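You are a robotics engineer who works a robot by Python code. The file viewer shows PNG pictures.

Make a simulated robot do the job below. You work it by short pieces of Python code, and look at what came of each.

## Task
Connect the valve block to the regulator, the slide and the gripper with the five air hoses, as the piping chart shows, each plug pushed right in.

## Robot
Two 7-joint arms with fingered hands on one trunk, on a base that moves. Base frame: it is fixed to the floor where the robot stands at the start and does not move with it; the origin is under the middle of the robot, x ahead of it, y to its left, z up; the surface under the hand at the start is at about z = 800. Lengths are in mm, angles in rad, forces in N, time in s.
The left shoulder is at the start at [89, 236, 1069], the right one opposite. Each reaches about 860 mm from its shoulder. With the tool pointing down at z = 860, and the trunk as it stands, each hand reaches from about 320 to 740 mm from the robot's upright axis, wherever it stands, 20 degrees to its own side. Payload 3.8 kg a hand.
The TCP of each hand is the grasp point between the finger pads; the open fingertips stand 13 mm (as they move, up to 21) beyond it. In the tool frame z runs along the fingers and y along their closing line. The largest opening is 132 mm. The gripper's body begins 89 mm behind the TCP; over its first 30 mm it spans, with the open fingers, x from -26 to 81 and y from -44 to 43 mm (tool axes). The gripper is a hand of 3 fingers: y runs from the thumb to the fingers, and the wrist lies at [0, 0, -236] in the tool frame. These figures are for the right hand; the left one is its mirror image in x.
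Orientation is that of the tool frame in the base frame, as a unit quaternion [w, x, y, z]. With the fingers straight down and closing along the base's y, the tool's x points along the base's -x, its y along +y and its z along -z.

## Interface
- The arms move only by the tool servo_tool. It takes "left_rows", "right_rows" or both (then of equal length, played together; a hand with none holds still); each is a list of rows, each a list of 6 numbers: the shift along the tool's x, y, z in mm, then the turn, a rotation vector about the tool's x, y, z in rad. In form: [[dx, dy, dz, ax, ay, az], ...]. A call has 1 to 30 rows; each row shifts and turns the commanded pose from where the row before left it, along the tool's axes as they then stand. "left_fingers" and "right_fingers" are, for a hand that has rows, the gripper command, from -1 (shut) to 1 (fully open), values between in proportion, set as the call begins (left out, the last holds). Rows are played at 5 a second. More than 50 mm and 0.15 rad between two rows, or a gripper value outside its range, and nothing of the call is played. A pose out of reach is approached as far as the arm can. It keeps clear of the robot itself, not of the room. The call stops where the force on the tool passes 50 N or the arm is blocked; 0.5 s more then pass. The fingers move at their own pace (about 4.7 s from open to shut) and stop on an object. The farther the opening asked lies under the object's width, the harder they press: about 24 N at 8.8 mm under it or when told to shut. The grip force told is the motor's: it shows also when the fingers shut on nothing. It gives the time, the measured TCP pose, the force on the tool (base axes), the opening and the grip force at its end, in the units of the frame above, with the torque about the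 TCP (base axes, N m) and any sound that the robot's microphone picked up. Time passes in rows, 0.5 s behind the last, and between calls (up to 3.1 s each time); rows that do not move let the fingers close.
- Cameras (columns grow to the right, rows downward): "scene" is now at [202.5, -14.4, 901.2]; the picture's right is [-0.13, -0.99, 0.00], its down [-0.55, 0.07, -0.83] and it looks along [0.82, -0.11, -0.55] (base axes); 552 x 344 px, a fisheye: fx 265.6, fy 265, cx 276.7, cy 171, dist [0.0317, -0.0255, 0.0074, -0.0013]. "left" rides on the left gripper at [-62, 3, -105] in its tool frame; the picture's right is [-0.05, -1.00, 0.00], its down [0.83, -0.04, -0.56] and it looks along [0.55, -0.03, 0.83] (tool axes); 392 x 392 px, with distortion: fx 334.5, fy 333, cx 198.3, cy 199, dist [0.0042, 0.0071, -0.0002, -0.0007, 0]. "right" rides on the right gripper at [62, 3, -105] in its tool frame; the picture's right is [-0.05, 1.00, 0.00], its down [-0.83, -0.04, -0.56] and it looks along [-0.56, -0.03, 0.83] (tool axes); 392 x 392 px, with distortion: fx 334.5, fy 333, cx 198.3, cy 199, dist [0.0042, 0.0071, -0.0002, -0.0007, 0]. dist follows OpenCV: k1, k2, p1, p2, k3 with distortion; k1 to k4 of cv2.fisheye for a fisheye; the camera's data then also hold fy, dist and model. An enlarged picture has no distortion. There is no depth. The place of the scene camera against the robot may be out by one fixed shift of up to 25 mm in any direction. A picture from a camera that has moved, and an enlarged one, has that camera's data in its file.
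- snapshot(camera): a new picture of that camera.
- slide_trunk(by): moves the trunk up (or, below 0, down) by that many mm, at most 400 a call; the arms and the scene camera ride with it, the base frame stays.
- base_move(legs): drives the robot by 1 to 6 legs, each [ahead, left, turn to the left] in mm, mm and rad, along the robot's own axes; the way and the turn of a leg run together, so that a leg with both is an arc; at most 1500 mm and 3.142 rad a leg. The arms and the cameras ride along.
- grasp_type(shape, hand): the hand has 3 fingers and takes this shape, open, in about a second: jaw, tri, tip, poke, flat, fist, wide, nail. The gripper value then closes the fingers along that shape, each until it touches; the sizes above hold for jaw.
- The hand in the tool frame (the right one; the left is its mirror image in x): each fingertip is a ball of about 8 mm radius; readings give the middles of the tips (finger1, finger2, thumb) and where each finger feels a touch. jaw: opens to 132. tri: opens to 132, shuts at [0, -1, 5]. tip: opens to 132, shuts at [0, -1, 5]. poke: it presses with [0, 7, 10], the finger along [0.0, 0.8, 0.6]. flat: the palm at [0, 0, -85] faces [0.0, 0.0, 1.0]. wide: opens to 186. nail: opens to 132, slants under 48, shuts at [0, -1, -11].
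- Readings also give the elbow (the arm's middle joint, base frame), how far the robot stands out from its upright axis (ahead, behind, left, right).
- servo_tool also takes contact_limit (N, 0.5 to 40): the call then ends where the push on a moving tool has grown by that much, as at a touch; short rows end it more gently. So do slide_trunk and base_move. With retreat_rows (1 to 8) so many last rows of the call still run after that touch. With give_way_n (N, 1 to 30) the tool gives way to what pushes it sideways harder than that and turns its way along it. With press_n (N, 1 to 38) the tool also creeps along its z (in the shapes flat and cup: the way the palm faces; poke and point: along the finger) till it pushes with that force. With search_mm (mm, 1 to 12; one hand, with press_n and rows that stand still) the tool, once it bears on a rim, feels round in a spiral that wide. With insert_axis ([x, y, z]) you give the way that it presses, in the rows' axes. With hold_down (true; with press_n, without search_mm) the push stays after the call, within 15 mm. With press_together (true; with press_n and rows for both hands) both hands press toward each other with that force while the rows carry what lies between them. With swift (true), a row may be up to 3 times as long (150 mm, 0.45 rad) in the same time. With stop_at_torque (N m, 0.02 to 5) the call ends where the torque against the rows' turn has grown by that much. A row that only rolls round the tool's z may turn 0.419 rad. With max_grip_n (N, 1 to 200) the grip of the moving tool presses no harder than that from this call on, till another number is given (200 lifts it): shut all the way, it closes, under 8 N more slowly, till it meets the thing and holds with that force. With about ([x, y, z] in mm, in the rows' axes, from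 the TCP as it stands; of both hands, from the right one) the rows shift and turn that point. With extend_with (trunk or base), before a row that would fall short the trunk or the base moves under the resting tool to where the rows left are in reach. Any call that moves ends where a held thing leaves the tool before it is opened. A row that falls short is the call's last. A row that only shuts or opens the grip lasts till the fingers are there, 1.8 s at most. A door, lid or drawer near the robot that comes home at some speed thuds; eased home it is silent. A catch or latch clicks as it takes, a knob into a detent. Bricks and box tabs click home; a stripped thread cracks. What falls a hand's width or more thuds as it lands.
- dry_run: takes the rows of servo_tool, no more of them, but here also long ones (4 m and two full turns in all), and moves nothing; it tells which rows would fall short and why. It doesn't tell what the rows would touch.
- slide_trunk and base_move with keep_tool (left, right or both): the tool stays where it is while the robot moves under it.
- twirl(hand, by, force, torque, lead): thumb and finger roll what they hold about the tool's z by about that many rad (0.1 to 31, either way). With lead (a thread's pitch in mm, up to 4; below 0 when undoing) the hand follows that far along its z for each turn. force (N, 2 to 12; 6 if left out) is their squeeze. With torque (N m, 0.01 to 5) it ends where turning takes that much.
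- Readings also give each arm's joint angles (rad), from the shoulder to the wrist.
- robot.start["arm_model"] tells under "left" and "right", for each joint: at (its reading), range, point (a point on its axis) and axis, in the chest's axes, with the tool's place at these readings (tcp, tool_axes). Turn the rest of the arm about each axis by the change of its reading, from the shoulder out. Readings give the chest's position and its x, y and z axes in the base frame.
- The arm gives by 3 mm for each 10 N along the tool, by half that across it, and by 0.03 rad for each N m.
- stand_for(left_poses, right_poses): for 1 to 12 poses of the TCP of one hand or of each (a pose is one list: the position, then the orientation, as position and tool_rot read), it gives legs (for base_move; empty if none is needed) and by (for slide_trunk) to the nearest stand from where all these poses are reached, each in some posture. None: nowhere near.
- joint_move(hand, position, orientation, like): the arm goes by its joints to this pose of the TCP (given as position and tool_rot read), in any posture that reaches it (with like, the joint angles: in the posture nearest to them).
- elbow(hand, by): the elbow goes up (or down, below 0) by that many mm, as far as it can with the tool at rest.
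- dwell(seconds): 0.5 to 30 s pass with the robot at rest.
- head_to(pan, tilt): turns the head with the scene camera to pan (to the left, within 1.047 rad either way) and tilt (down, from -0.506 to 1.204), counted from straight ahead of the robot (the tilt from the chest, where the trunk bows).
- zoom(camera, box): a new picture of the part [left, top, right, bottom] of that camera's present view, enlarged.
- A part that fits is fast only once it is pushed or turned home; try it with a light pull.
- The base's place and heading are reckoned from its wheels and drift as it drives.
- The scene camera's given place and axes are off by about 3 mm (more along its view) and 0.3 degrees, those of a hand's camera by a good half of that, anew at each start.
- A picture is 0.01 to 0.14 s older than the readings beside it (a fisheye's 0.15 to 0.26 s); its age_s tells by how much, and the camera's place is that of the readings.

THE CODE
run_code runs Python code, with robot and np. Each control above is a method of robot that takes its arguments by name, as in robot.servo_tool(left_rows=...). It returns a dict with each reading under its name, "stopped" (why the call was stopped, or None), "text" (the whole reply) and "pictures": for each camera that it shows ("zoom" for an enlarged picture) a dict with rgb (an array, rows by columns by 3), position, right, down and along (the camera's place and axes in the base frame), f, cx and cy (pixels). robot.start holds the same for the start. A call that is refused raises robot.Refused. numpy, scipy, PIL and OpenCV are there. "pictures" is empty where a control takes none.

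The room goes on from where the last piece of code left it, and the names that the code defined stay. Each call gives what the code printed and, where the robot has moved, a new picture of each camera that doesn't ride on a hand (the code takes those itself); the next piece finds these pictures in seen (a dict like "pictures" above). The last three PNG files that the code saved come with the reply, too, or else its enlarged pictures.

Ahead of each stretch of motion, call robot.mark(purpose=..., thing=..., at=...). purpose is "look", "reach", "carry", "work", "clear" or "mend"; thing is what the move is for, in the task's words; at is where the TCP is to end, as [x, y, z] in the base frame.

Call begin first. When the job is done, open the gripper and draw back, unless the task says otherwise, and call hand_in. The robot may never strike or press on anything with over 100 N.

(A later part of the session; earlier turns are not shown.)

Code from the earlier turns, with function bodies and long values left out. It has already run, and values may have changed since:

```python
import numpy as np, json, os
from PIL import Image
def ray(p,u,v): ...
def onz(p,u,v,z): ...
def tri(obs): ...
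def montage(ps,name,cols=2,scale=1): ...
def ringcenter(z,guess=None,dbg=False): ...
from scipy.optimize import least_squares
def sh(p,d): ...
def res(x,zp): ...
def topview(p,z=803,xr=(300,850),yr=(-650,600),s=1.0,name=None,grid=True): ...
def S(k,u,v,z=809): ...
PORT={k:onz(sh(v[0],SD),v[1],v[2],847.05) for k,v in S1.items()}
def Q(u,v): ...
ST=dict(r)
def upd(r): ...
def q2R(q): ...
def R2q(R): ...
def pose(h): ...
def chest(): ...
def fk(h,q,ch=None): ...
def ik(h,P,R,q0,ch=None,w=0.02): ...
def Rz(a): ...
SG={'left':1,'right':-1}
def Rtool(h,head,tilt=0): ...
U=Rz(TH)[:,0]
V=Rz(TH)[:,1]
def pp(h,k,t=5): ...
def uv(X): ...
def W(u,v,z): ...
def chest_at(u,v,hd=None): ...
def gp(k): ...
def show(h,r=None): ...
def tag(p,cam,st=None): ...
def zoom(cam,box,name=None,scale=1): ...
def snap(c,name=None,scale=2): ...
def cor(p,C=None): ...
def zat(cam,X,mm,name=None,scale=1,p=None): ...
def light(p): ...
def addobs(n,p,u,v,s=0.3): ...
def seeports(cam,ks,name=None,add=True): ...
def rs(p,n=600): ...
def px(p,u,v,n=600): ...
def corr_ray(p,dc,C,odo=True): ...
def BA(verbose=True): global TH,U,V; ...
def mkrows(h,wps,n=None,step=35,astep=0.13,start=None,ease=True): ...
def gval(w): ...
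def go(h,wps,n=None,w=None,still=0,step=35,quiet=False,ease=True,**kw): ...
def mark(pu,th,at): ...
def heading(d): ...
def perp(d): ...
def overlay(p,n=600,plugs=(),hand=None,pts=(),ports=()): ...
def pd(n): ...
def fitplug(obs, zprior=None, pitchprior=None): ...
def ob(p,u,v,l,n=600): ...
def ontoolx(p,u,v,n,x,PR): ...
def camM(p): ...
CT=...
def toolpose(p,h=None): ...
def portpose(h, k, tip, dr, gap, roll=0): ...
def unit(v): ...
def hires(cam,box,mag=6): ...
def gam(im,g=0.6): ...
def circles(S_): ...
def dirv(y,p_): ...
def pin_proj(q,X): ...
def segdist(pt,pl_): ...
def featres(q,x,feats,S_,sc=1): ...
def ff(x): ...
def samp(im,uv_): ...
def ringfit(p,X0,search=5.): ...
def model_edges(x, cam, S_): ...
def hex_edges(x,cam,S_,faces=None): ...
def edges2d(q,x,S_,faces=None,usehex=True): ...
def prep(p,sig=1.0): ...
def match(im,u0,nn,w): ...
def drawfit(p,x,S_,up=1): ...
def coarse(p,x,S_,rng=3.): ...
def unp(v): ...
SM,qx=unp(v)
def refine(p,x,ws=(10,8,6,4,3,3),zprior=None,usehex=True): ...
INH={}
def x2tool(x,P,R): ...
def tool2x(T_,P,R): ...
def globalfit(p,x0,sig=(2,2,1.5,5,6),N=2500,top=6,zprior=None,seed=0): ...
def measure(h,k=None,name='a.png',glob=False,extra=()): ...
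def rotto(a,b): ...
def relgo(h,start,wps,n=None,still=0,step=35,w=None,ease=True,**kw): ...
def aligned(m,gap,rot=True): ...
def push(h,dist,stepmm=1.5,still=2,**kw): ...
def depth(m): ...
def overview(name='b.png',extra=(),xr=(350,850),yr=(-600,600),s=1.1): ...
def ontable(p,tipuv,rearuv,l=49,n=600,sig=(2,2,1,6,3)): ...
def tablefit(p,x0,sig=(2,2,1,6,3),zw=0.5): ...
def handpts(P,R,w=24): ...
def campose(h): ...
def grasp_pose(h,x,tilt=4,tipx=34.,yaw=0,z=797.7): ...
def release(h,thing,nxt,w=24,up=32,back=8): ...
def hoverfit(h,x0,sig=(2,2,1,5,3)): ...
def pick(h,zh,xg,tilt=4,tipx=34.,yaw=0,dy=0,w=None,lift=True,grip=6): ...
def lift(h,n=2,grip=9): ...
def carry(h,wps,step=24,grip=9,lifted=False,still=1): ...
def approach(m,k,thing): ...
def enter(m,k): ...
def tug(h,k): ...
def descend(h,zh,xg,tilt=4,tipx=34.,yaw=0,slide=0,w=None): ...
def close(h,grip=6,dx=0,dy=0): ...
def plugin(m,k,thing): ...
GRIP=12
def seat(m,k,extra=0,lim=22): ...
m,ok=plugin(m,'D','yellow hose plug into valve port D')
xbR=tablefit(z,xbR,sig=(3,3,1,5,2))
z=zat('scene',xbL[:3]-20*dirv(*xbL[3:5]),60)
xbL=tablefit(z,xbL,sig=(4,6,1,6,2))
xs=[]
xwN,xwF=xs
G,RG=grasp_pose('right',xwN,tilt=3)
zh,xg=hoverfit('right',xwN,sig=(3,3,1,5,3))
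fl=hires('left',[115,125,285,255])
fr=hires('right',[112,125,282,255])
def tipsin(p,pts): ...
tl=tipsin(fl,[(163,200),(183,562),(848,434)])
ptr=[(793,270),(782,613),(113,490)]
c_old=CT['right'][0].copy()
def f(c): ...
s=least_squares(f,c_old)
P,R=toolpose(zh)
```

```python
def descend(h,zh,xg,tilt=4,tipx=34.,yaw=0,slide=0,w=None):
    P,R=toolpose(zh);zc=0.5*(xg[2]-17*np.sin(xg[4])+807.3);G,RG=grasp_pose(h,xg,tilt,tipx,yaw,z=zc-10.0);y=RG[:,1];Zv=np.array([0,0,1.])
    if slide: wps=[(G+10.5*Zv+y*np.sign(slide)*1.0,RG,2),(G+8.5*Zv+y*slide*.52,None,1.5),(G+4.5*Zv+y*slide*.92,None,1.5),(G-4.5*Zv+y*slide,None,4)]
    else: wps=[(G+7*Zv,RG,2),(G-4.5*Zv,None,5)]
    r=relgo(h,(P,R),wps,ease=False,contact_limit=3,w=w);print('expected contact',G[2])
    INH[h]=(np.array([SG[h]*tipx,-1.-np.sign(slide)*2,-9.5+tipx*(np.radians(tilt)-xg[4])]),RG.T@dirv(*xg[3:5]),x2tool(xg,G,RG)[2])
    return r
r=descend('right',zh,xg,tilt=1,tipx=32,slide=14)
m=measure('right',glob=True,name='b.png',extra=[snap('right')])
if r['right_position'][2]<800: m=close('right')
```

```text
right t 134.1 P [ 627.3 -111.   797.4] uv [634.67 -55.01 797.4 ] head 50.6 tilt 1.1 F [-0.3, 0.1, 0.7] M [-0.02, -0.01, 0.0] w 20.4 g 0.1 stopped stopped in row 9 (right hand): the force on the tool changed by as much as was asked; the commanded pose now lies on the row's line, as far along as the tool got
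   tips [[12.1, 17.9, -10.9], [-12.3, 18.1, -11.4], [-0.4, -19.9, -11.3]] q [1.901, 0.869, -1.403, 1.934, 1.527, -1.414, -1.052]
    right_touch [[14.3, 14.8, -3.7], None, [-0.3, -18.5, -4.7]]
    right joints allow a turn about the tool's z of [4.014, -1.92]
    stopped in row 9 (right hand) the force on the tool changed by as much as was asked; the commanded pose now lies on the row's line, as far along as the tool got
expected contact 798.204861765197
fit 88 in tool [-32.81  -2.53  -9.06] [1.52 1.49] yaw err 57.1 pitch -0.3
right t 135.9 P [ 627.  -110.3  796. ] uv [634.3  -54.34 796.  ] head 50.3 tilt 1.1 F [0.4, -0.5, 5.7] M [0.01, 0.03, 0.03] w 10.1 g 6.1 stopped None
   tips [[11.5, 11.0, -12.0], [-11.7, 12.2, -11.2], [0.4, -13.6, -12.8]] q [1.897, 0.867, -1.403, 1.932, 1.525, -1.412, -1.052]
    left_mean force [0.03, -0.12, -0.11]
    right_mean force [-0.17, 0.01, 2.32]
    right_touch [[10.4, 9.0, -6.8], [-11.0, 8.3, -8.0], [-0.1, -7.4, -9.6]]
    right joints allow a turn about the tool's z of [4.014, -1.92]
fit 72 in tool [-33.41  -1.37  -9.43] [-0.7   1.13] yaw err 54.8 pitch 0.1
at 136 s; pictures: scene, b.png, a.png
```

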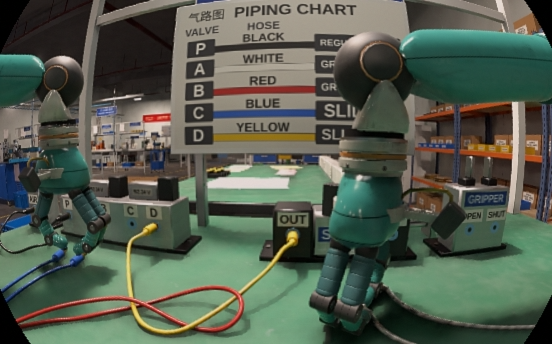

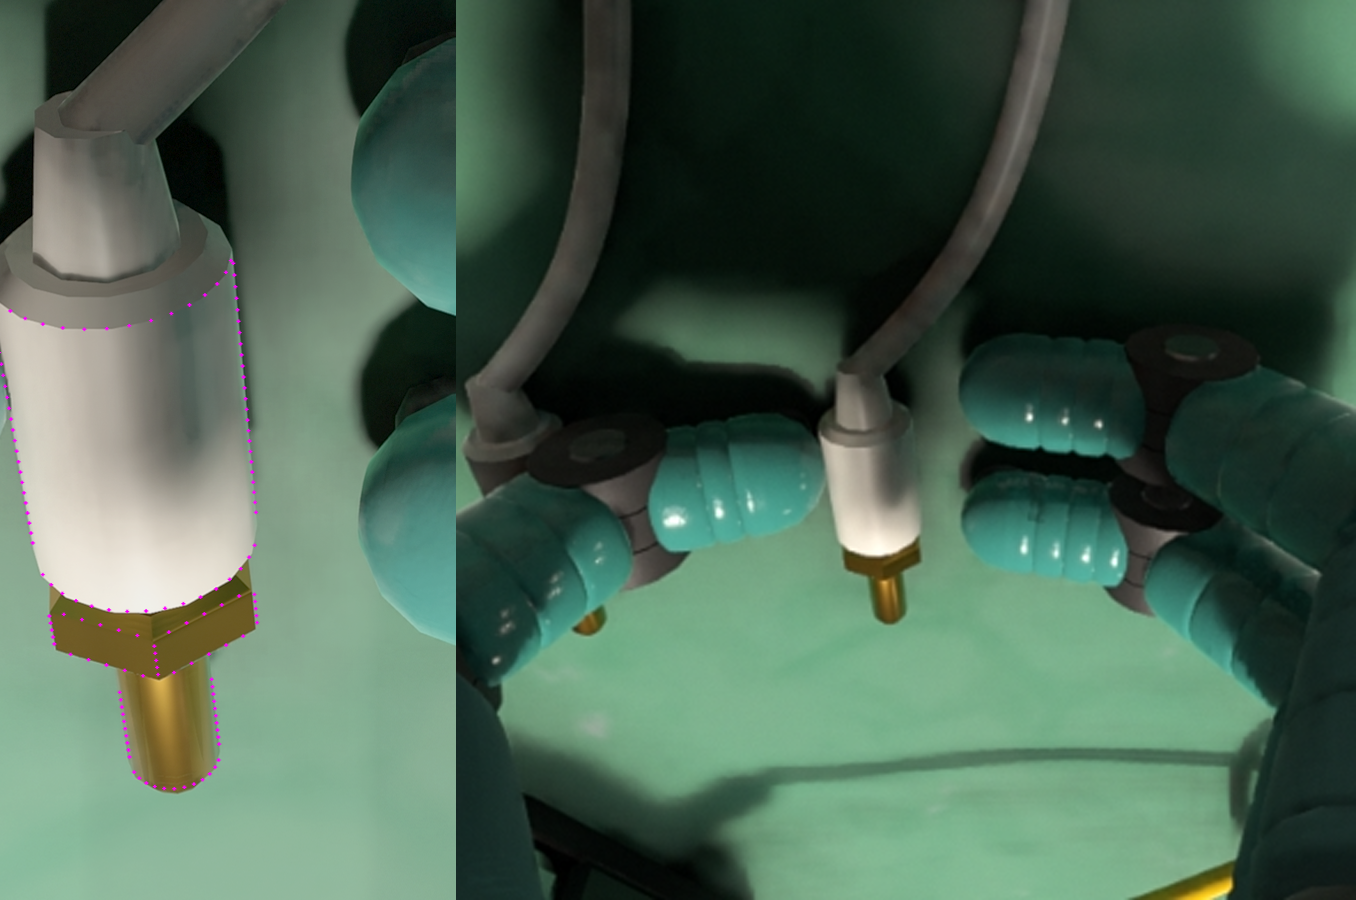

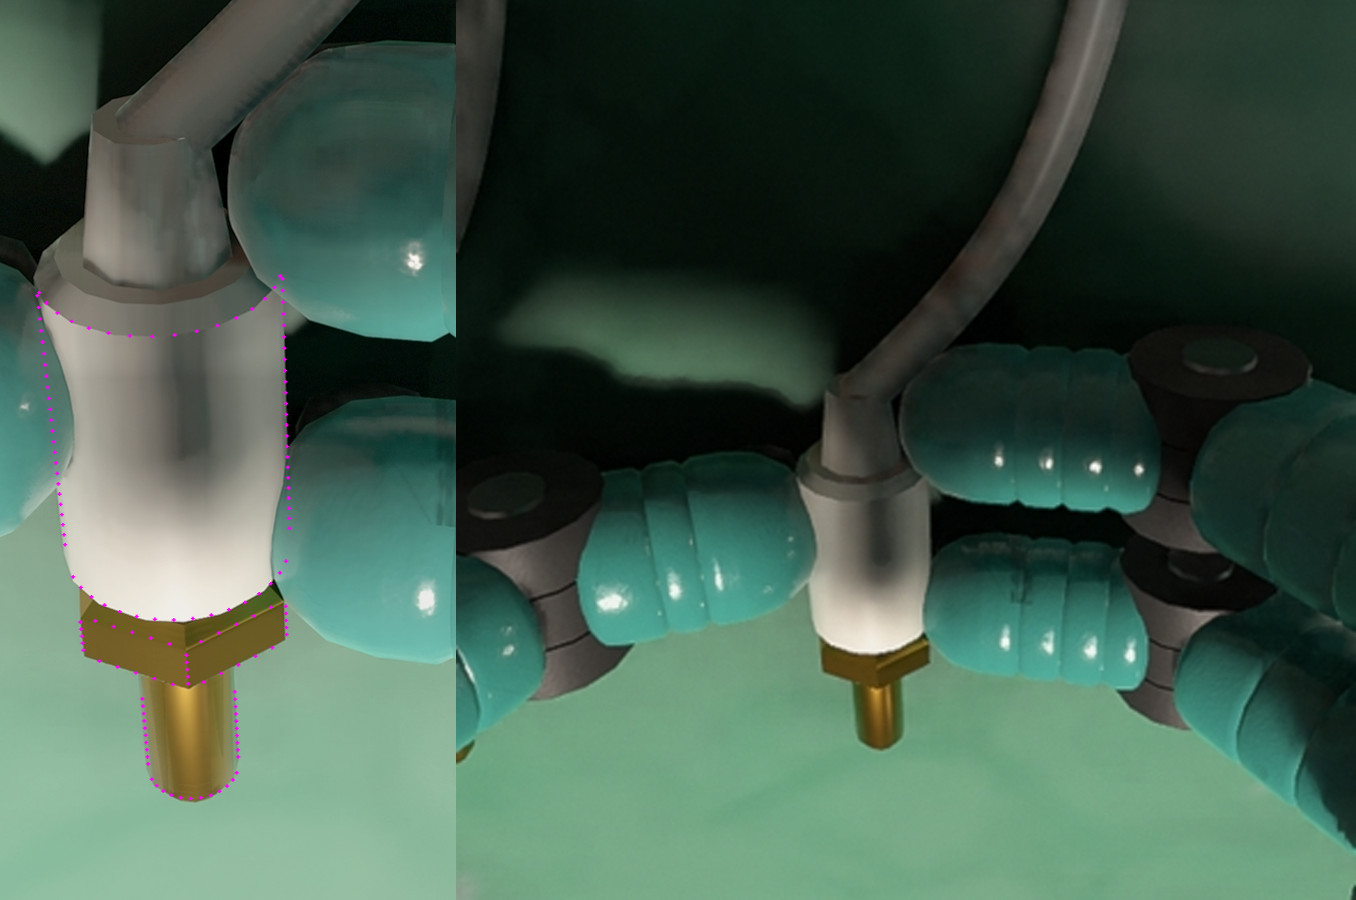

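```python
P,R=campose('right');Gp=W(502,-70,P[2]);Rk=Rtool('right',68,1)
wps=[(P+[0,0,8],None,1.5),(0.5*(P+Gp)+[0,0,12],Rtool('right',59,1)),(Gp+[0,0,8],Rk),(Gp+[0,0,1.5],None,2)]
rows=mkrows('right',wps,start=(P,R),step=22)
t=robot.dry_run(right_rows=rows)['text'];print(t)
print(ik('left',Gp,Rtool('left',68,3),[1.8,.5,-1.1,2.0,1.35,-1.8,1.2],chest_at(180,-120)))
if t.startswith('every row'):
    mark('carry','white hose plug, out of the way of the blue and red hoses',Gp)
    r=upd(robot.servo_tool(right_rows=rows));show('right',r)
    G,RG=grasp_pose('right',xwF,tilt=4)
    mark('clear','white hose plug',Gp+[0,0,30])
    r=upd(robot.servo_tool(right_rows=[[0.]*6]*2+[[0,0,-6,0,0,0],[0,0,-12,0,0,0],[0,0,-12,0,0,0]],right_fingers=gval(23)))
    mark('reach','white hose far plug',G)
    r=relgo('right',campose('right'),[(0.5*(G+Gp)+[0,0,40],Rtool('right',59,3)),(G+[0,0,22],RG)],still=1,step=28)
    zh,xg=hoverfit('right',xwF,sig=(3,3,1,5,3));P,R=toolpose(zh);print(x2tool(xg,P,R)[:2])
    for k,(X,rr) in handpts(G,RG,22).items(): print(k,uv(X),rr)
    montage([drawfit(zh,xg,SM),rs(snap('right'),800)],'a.png');snap('scene','b.png',2.5)
```

```text
every row is in reach
right fingertips at the last pose, as now bent (base frame): [[478.0, -123.0, 808.0], [486.0, -100.0, 808.0], [506.0, -121.0, 809.0]]
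(array([ 1.62,  0.7 , -1.11,  2.31,  1.37, -1.83,  1.61]), 0.0, 0.0)
right t 138.2 P [ 492.4 -116.6  797.5] uv [500.79 -72.53 797.5 ] head 67.8 tilt 1.0 F [0.3, -0.3, 1.4] M [-0.02, 0.02, -0.02] w 9.6 g 4.3 stopped None
   tips [[12.5, 10.5, -11.8], [-11.7, 12.2, -11.2], [0.4, -13.6, -12.8]] q [1.878, 0.906, -1.429, 2.405, 1.429, -1.431, -0.92]
    right_touch [[9.4, 8.1, -6.7], [-10.5, 5.9, -10.4], [0.0, -7.9, -11.4]]
    right joints allow a turn about the tool's z of [4.014, -2.094]
right t 142.2 P [ 667.3 -144.4  818.7] uv [677.47 -84.73 818.7 ] head 50.8 tilt 3.6 F [-0.2, -0.6, -0.5] M [0.02, -0.02, 0.01] w 23.7 g 0.1 stopped None
   tips [[11.8, 20.0, -10.1], [-11.5, 20.0, -10.9], [0.0, -21.0, -12.4]] q [1.901, 0.965, -1.361, 1.866, 1.557, -1.407, -1.22]
    right joints allow a turn about the tool's z of [4.189, -1.745]
fit 107 tip [ 691.  -120.1  808.4] uv [698.92 -58.43 808.4 ] head,pitch [50.42 -0.33]
(array([-32.37,  -1.6 ,  14.17]), array([-1.  , -0.01,  0.07]))
f+0 [656.5  -86.27 808.97] 8
f+1 [638.78 -74.98 817.15] 9
f+2 [624.45 -67.6  844.59] 10
f-0 [669.91 -66.44 810.65] 8
f-1 [652.2  -55.15 818.83] 9
f-2 [637.87 -47.77 846.26] 10
th0 [694.68 -97.65 809.81] 8
th1 [ 711.75 -109.89  817.99] 9
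th2 [ 723.93 -120.44  845.42] 10
at 142 s; pictures: scene, a.png, b.png
```

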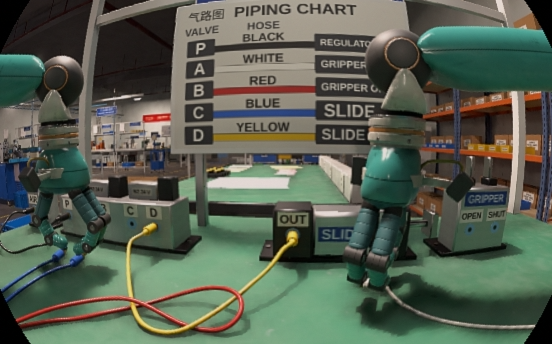

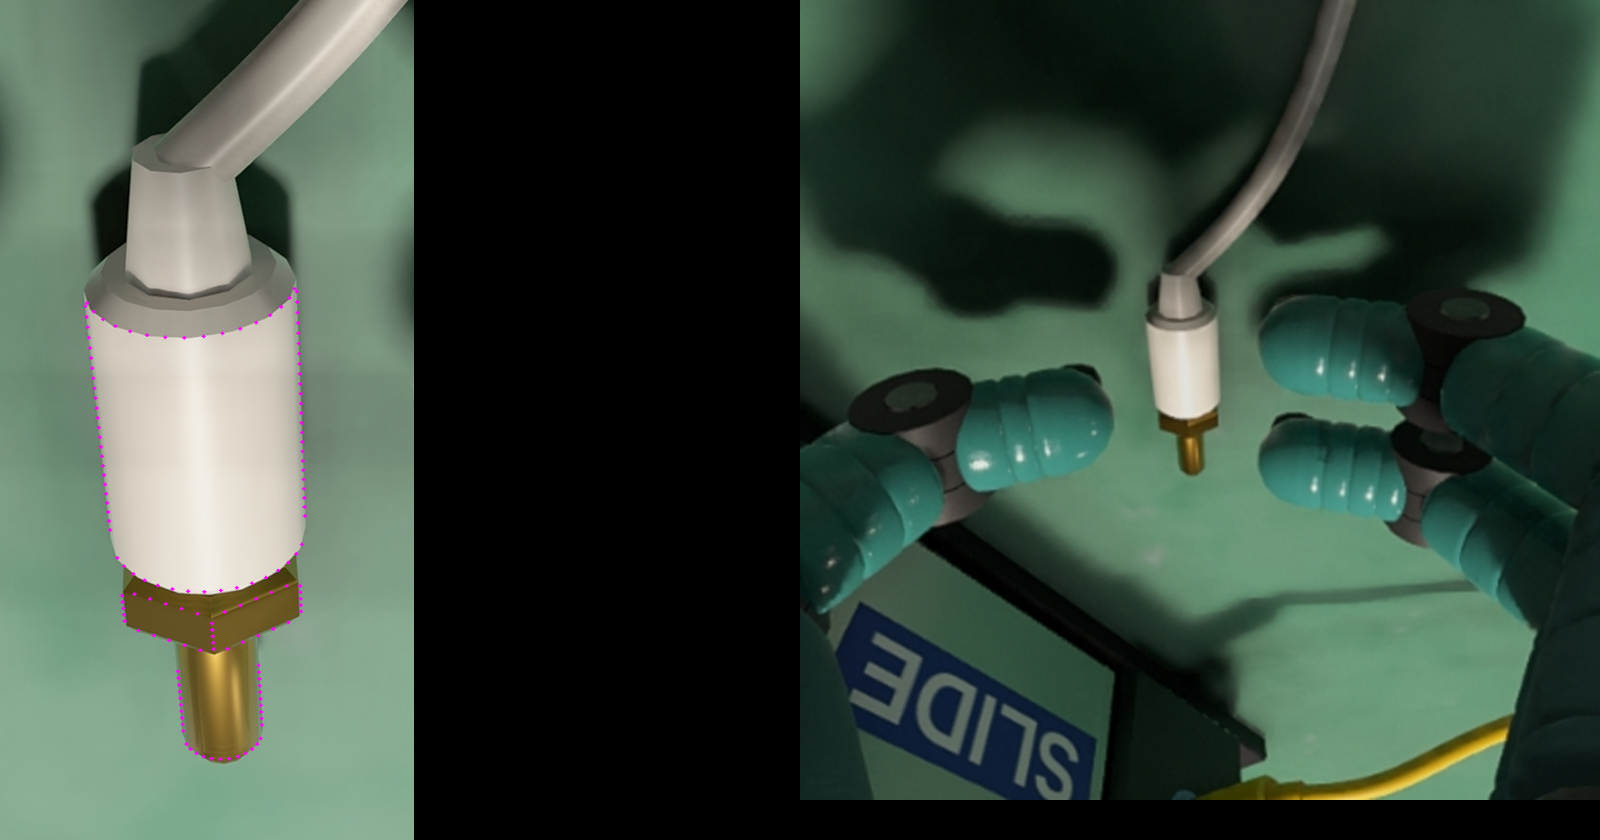

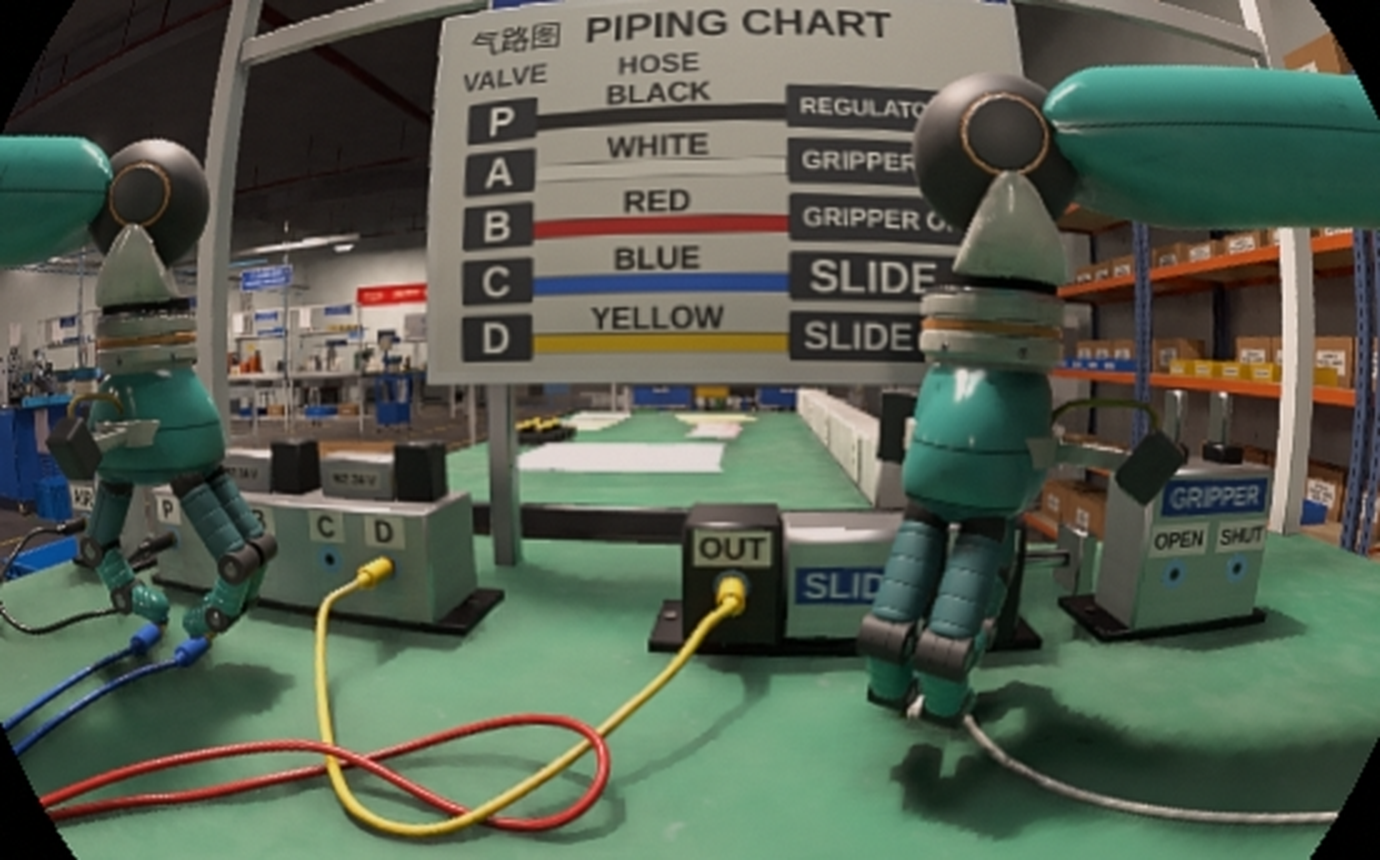

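```python
r=descend('right',zh,xg,tilt=3.5,tipx=34.2)
m=measure('right',glob=True,name=None)
if r['right_position'][2]<800:
    m=close('right',dx=float(np.clip(INH['right'][0][0]+34.0,-4,4)))
    t,d,_=INH['right']
    if abs(t[0]+34)<1.6 and t[2]<-6:
        Pp,Rp=portpose('right','SHUT',t,d,18);Pp[2]+=1.5
        mark('carry','white hose far plug',Pp)
        r=carry('right',[(W(655,-125,880),Rtool('right',42,4)),(W(625,-250,920),Rtool('right',15,4)),(W(655,-322,865),Rp),(Pp,Rp,3)],step=26,grip=8)
        m=measure('right','SHUT',name='b.png',extra=[zat('scene',PORT['SHUT']-20*U,110)]);snap('scene','c.png',2.5)
```

```text
right t 144.1 P [ 666.  -144.2  797. ] uv [676.15 -84.65 797.  ] head 50.8 tilt 3.3 F [0.7, -0.4, 1.2] M [-0.01, 0.06, 0.0] w 23.7 g 0.1 stopped stopped in row 6 (right hand): the force on the tool changed by as much as was asked; the commanded pose now lies on the row's line, as far along as the tool got
   tips [[11.6, 18.8, -10.8], [-11.5, 20.0, -10.9], [0.0, -21.0, -12.4]] q [1.864, 0.948, -1.375, 1.852, 1.524, -1.384, -1.223]
    right_touch [[16.3, 13.8, -3.8], None, None]
    right joints allow a turn about the tool's z of [4.189, -1.745]
    stopped in row 6 (right hand) the force on the tool changed by as much as was asked; the commanded pose now lies on the row's line, as far along as the tool got
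expected contact 798.6304304747731
fit 107 in tool [-34.08  -2.08  -7.24] [-0.43  3.48] yaw err 55.5 pitch -0.2
right t 146.5 P [ 667.4 -145.8  797.1] uv [677.69 -86.12 797.1 ] head 50.8 tilt 3.4 F [0.6, -1.0, 3.6] M [0.0, -0.02, 0.0] w 8.1 g 6.2 stopped None
   tips [[12.1, 9.4, -11.0], [-12.6, 10.8, -11.4], [0.6, -15.4, -12.4]] q [1.862, 0.948, -1.375, 1.85, 1.52, -1.382, -1.225]
    left_mean force [0.13, 0.21, 0.15]
    right_mean force [0.14, -0.19, 2.87]
    right_touch [[9.7, 5.7, -8.1], [-11.9, 5.3, -10.1], [1.4, -9.0, -9.8]]
    right joints allow a turn about the tool's z of [4.189, -1.745]
fit 87 in tool [-34.49  -0.69  -7.61] [2.99 3.36] yaw err 59.0 pitch -0.0
right t 150.5 P [ 671.5 -377.   833.9] uv [ 702.25 -316.05  833.9 ] head -8.1 tilt 3.1 F [-0.4, 1.3, -0.1] M [-0.02, 0.01, -0.06] w 7.0 g 8.4 stopped None
   tips [[12.1, 9.4, -11.0], [-12.6, 10.8, -11.4], [0.6, -15.4, -12.4]] q [1.78, 1.482, -1.34, 1.848, 1.634, -1.37, -0.733]
    right_touch [[5.3, 5.0, -10.7], [-11.3, 4.6, -10.3], [0.2, -8.0, -11.4]]
    right joints allow a turn about the tool's z of [3.665, -2.269]
fit 72 in tool [-34.36  -1.65  -7.27] [0.33 3.81] yaw err -2.7 pitch -0.5
ring n 120 at [ 755.61 -316.32  843.92] plane [ 755.69 -316.32  843.86] port-tip [19.55  3.79  0.96]
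at 152 s; pictures: scene, a.png, b.png, c.png
```

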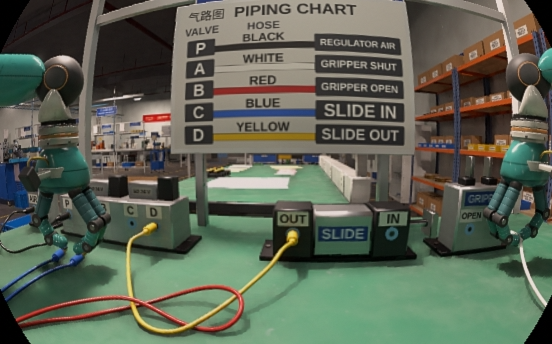

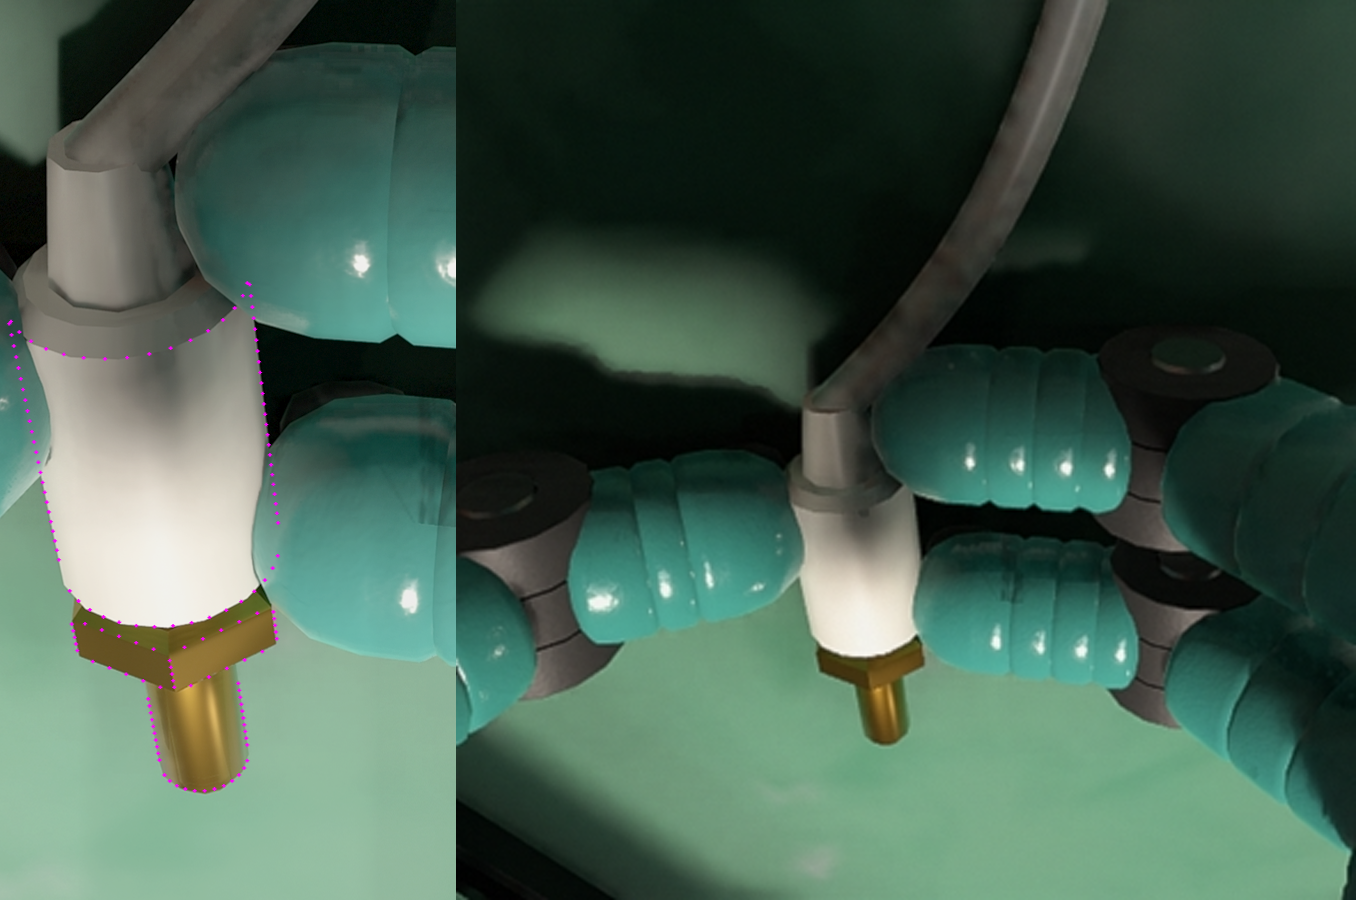

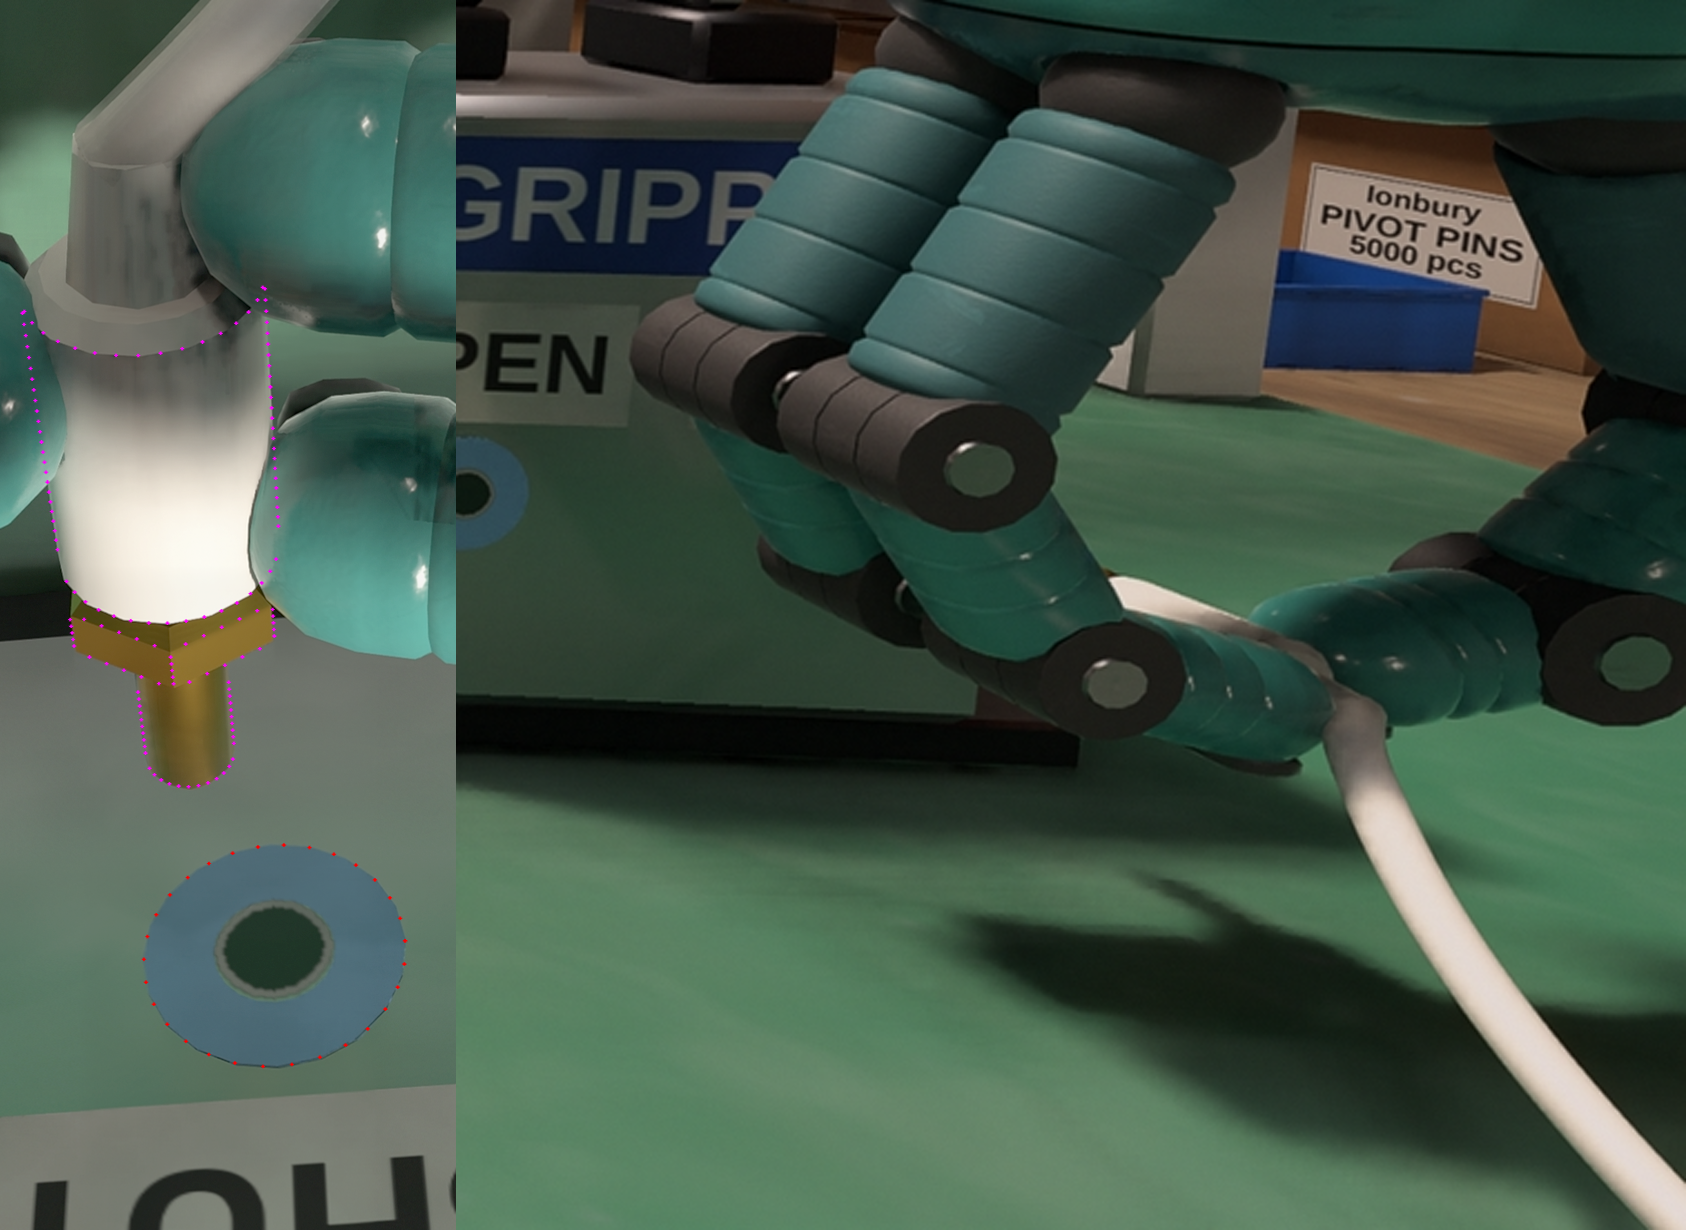

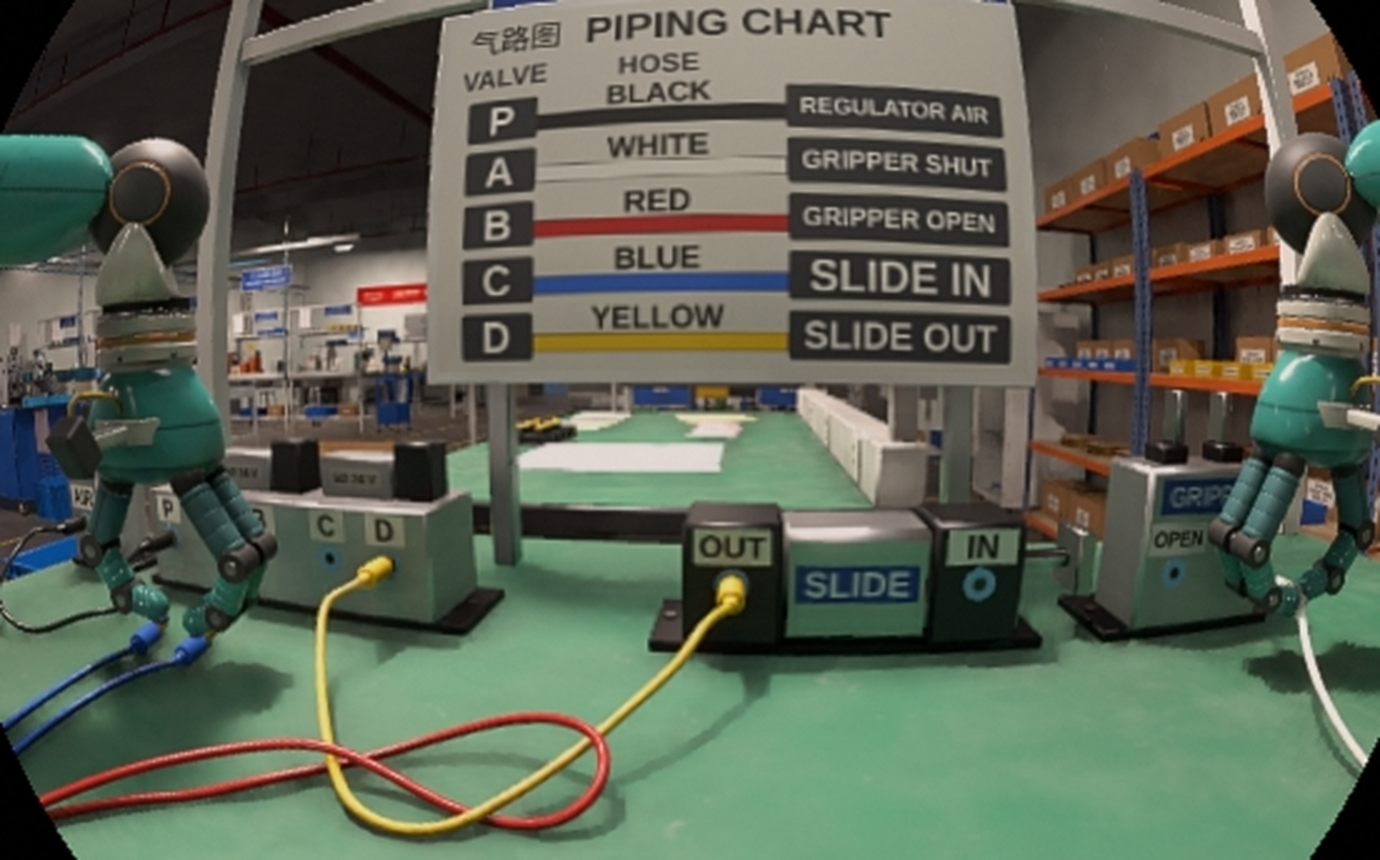

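```python
GRIP=14
m,ok=plugin(m,'SHUT','white hose plug into gripper SHUT');print(ok)
```

```text
right t 153.4 P [ 687.1 -374.8  834.7] uv [ 717.59 -312.47  834.7 ] head -5.9 tilt 3.7 F [0.6, 0.4, -0.3] M [-0.04, -0.03, -0.01] w 7.0 g 8.1 stopped None
   tips [[12.1, 9.4, -11.0], [-12.6, 10.8, -11.4], [0.6, -15.4, -12.4]] q [1.784, 1.445, -1.333, 1.789, 1.63, -1.374, -0.794]
    right_touch [[6.4, 5.4, -10.7], [-11.4, 5.4, -10.7], [0.4, -7.4, -10.6]]
    right joints allow a turn about the tool's z of [3.665, -2.094]
fit 69 in tool [-34.27  -1.67  -7.08] [0.22 4.23] yaw err -0.5 pitch -0.6
ring n 106 at [ 756.48 -315.55  844.86] plane [ 755.69 -315.49  845.54] port-tip [ 3.29 -0.13  0.05]
right t 155.9 P [ 694.8 -376.7  834.3] uv [ 725.43 -313.69  834.3 ] head -6.0 tilt 3.7 F [-2.4, -0.2, -0.1] M [0.04, -0.07, -0.04] w 7.0 g 8.0 stopped None
   tips [[12.1, 9.4, -11.0], [-12.6, 10.8, -11.4], [0.6, -15.4, -12.4]] q [1.785, 1.426, -1.332, 1.759, 1.628, -1.379, -0.805]
    right_touch [[7.6, 5.0, -10.3], [-12.0, 5.2, -9.8], [-0.6, -7.7, -11.2]]
    right joints allow a turn about the tool's z of [3.84, -2.094]
fit 69 in tool [-33.76  -2.07  -8.2 ] [-0.26  3.  ] yaw err -1.2 pitch 0.7
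ring n 94 at [ 755.91 -315.97  844.16] plane [ 755.69 -315.95  844.36] port-tip [-2.72 -0.15 -0.7 ]
depth 3.29
right t 158.6 P [ 704.7 -378.   834.5] uv [ 735.41 -314.1   834.5 ] head -5.6 tilt 3.3 F [-7.3, -0.3, 2.2] M [-0.01, -0.06, -0.01] w 6.3 g 14.1 stopped stopped in row 11 (right hand): the force on the tool changed by as much as was asked; the commanded pose now lies on the row's line, as far along as the tool got
   tips [[11.6, 7.7, -10.9], [-12.6, 10.8, -11.4], [-0.6, -14.2, -12.4]] q [1.785, 1.396, -1.323, 1.703, 1.63, -1.396, -0.836]
    left_mean force [-0.28, 0.37, -0.35]
    right_mean force [-24.53, 2.07, 2.87]
    right_touch [[7.1, 5.4, -9.3], [-11.1, 6.1, -10.3], [0.6, -8.2, -11.7]]
    right joints allow a turn about the tool's z of [3.84, -2.094]
    heard snap
    stopped in row 11 (right hand) the force on the tool changed by as much as was asked; the commanded pose now lies on the row's line, as far along as the tool got
fit 52 in tool [-33.49  -1.9   -8.06] [-0.02  3.38] yaw err -0.5 pitch 0.1
ring n 43 at [ 756.61 -315.46  845.05] plane [ 755.69 -315.38  845.99] port-tip [-13.4   -0.06  -0.28]
pushed 19.74221473304546 depth 13.64
right t 160.1 P [ 691.4 -374.7  835.2] uv [ 721.87 -311.99  835.2 ] head -5.6 tilt 3.3 F [0.7, -0.3, 1.2] M [0.0, -0.03, -0.01] w 5.9 g 13.5 stopped None
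   tips [[11.6, 7.7, -10.9], [-12.6, 10.8, -11.4], [-0.6, -14.2, -12.4]] q [1.775, 1.426, -1.318, 1.763, 1.628, -1.389, -0.806]
    left_mean force [0.28, -0.21, 0.19]
    right_mean force [1.25, 0.02, 0.25]
    right_touch [[5.8, 4.8, -9.5], [-10.7, 5.0, -9.5], [-0.4, -7.9, -11.3]]
    right joints allow a turn about the tool's z of [3.665, -2.094]
    heard pop
fit 65 in tool [-34.15  -2.32  -8.41] [-1.11  2.74] yaw err -1.7 pitch 0.7
ring n 101 at [ 755.71 -316.27  844.51] plane [ 755.69 -316.27  844.53] port-tip [-1.03 -0.03 -0.61]
depth 1.52
False
at 160 s; pictures: scene, b.png, a.png
```

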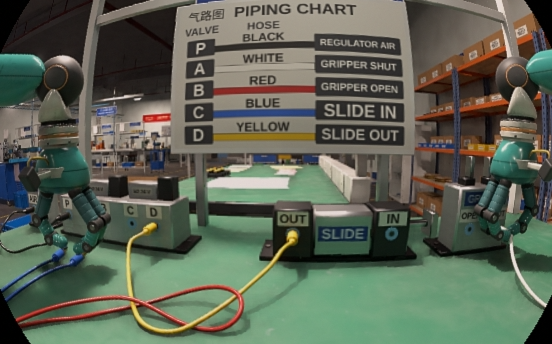

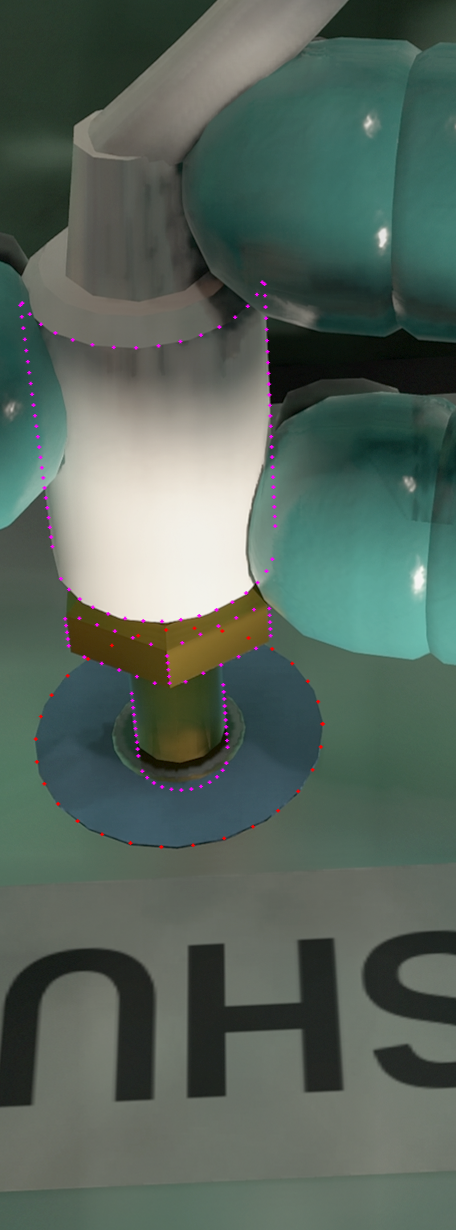

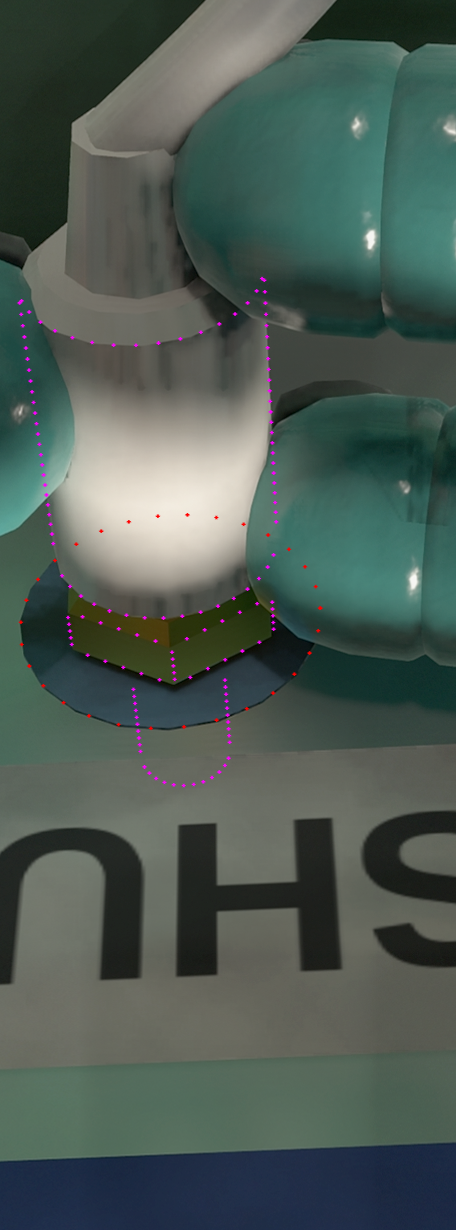

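```python
def tug(h,k):
    F0=-np.array(ST[h+('_wrist_force' if ST['stopped'] else '_mean force')])@U
    r=push(h,-(F0+4)*0.45,stepmm=3.2,still=2);m=measure(h,k,name=None);print('depth',depth(m));return m
mark('mend','white hose plug into gripper SHUT',aligned(m,-14,False)[0])
R=m['R'];u_=R.T@U
rows=[list(-u_*2)+[0,0,0]]*2+[list(u_*2.7)+[0,0,0]]*3+[[0.]*6]
r=upd(robot.servo_tool(right_rows=rows));show('right',r)
m=measure('right','SHUT',name='b.png');print(depth(m))
if depth(m)>2.8:
    m,r=seat(m,'SHUT',extra=-1,lim=26)
    if depth(m)>13 and 'snap' in str(r.get('heard')): m=tug('right','SHUT')
```

```text
right t 161.6 P [ 694.7 -375.1  833.8] uv [ 725.19 -312.1   833.8 ] head -5.6 tilt 3.2 F [-4.2, 1.5, 0.5] M [-0.03, -0.09, -0.01] w 5.8 g 13.8 stopped None
   tips [[11.6, 7.7, -10.9], [-12.6, 10.8, -11.4], [-0.6, -14.2, -12.4]] q [1.773, 1.417, -1.314, 1.747, 1.628, -1.393, -0.813]
    right_touch [[5.7, 5.1, -10.5], [-11.4, 5.1, -9.5], [-0.1, -7.7, -11.0]]
    right joints allow a turn about the tool's z of [3.84, -2.094]
fit 61 in tool [-33.75  -1.91  -8.86] [-0.53  2.22] yaw err -1.2 pitch 1.1
ring n 89 at [ 757.1  -316.1   844.88] plane [ 755.69 -315.97  846.18] port-tip [-3.42 -0.14 -0.85]
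4.04
right t 163.8 P [ 705.4 -376.8  834.7] uv [ 736.   -312.85  834.7 ] head -5.6 tilt 3.0 F [-20.5, 3.1, 2.8] M [-0.02, -0.21, 0.07] w 5.8 g 14.1 stopped None
   tips [[11.6, 7.7, -10.9], [-12.6, 10.8, -11.4], [-0.6, -14.2, -12.4]] q [1.777, 1.386, -1.312, 1.691, 1.63, -1.407, -0.843]
    left_mean force [0.25, 0.17, 0.41]
    right_mean force [-19.37, 2.35, 3.37]
    right_touch [[6.7, 4.9, -9.8], [-10.5, 4.2, -9.9], [-0.6, -8.2, -11.4]]
    right joints allow a turn about the tool's z of [3.84, -2.094]
    heard snap
fit 53 in tool [-33.51  -2.06  -8.75] [-0.72  1.78] yaw err -1.2 pitch 1.2
ring n 43 at [ 756.85 -315.57  844.  ] plane [ 755.69 -315.46  845.19] port-tip [-13.82   0.13   0.08]
pushed 17.11764580289423 depth 13.43
right t 164.9 P [ 703.8 -376.4  832.7] uv [ 734.37 -312.59  832.7 ] head -5.6 tilt 3.5 F [1.5, -0.7, 0.6] M [-0.03, 0.04, -0.02] w 5.8 g 13.6 stopped None
   tips [[11.6, 7.7, -10.9], [-12.6, 10.8, -11.4], [-0.6, -14.2, -12.4]] q [1.773, 1.4, -1.306, 1.714, 1.625, -1.401, -0.831]
    left_mean force [0.02, 0.13, -0.16]
    right_mean force [1.18, 0.02, 0.53]
    right_touch [[5.7, 5.0, -10.5], [-10.8, 5.2, -9.9], [0.1, -7.5, -11.5]]
    right joints allow a turn about the tool's z of [3.84, -2.094]
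fit 52 in tool [-34.32  -1.96  -7.87] [-0.65  3.02] yaw err -1.2 pitch 0.4
ring n 46 at [ 756.84 -316.5   844.38] plane [ 755.69 -316.4   845.55] port-tip [-13.81   0.15   0.24]
depth 13.47
at 165 s; pictures: scene, b.png, a.png
```

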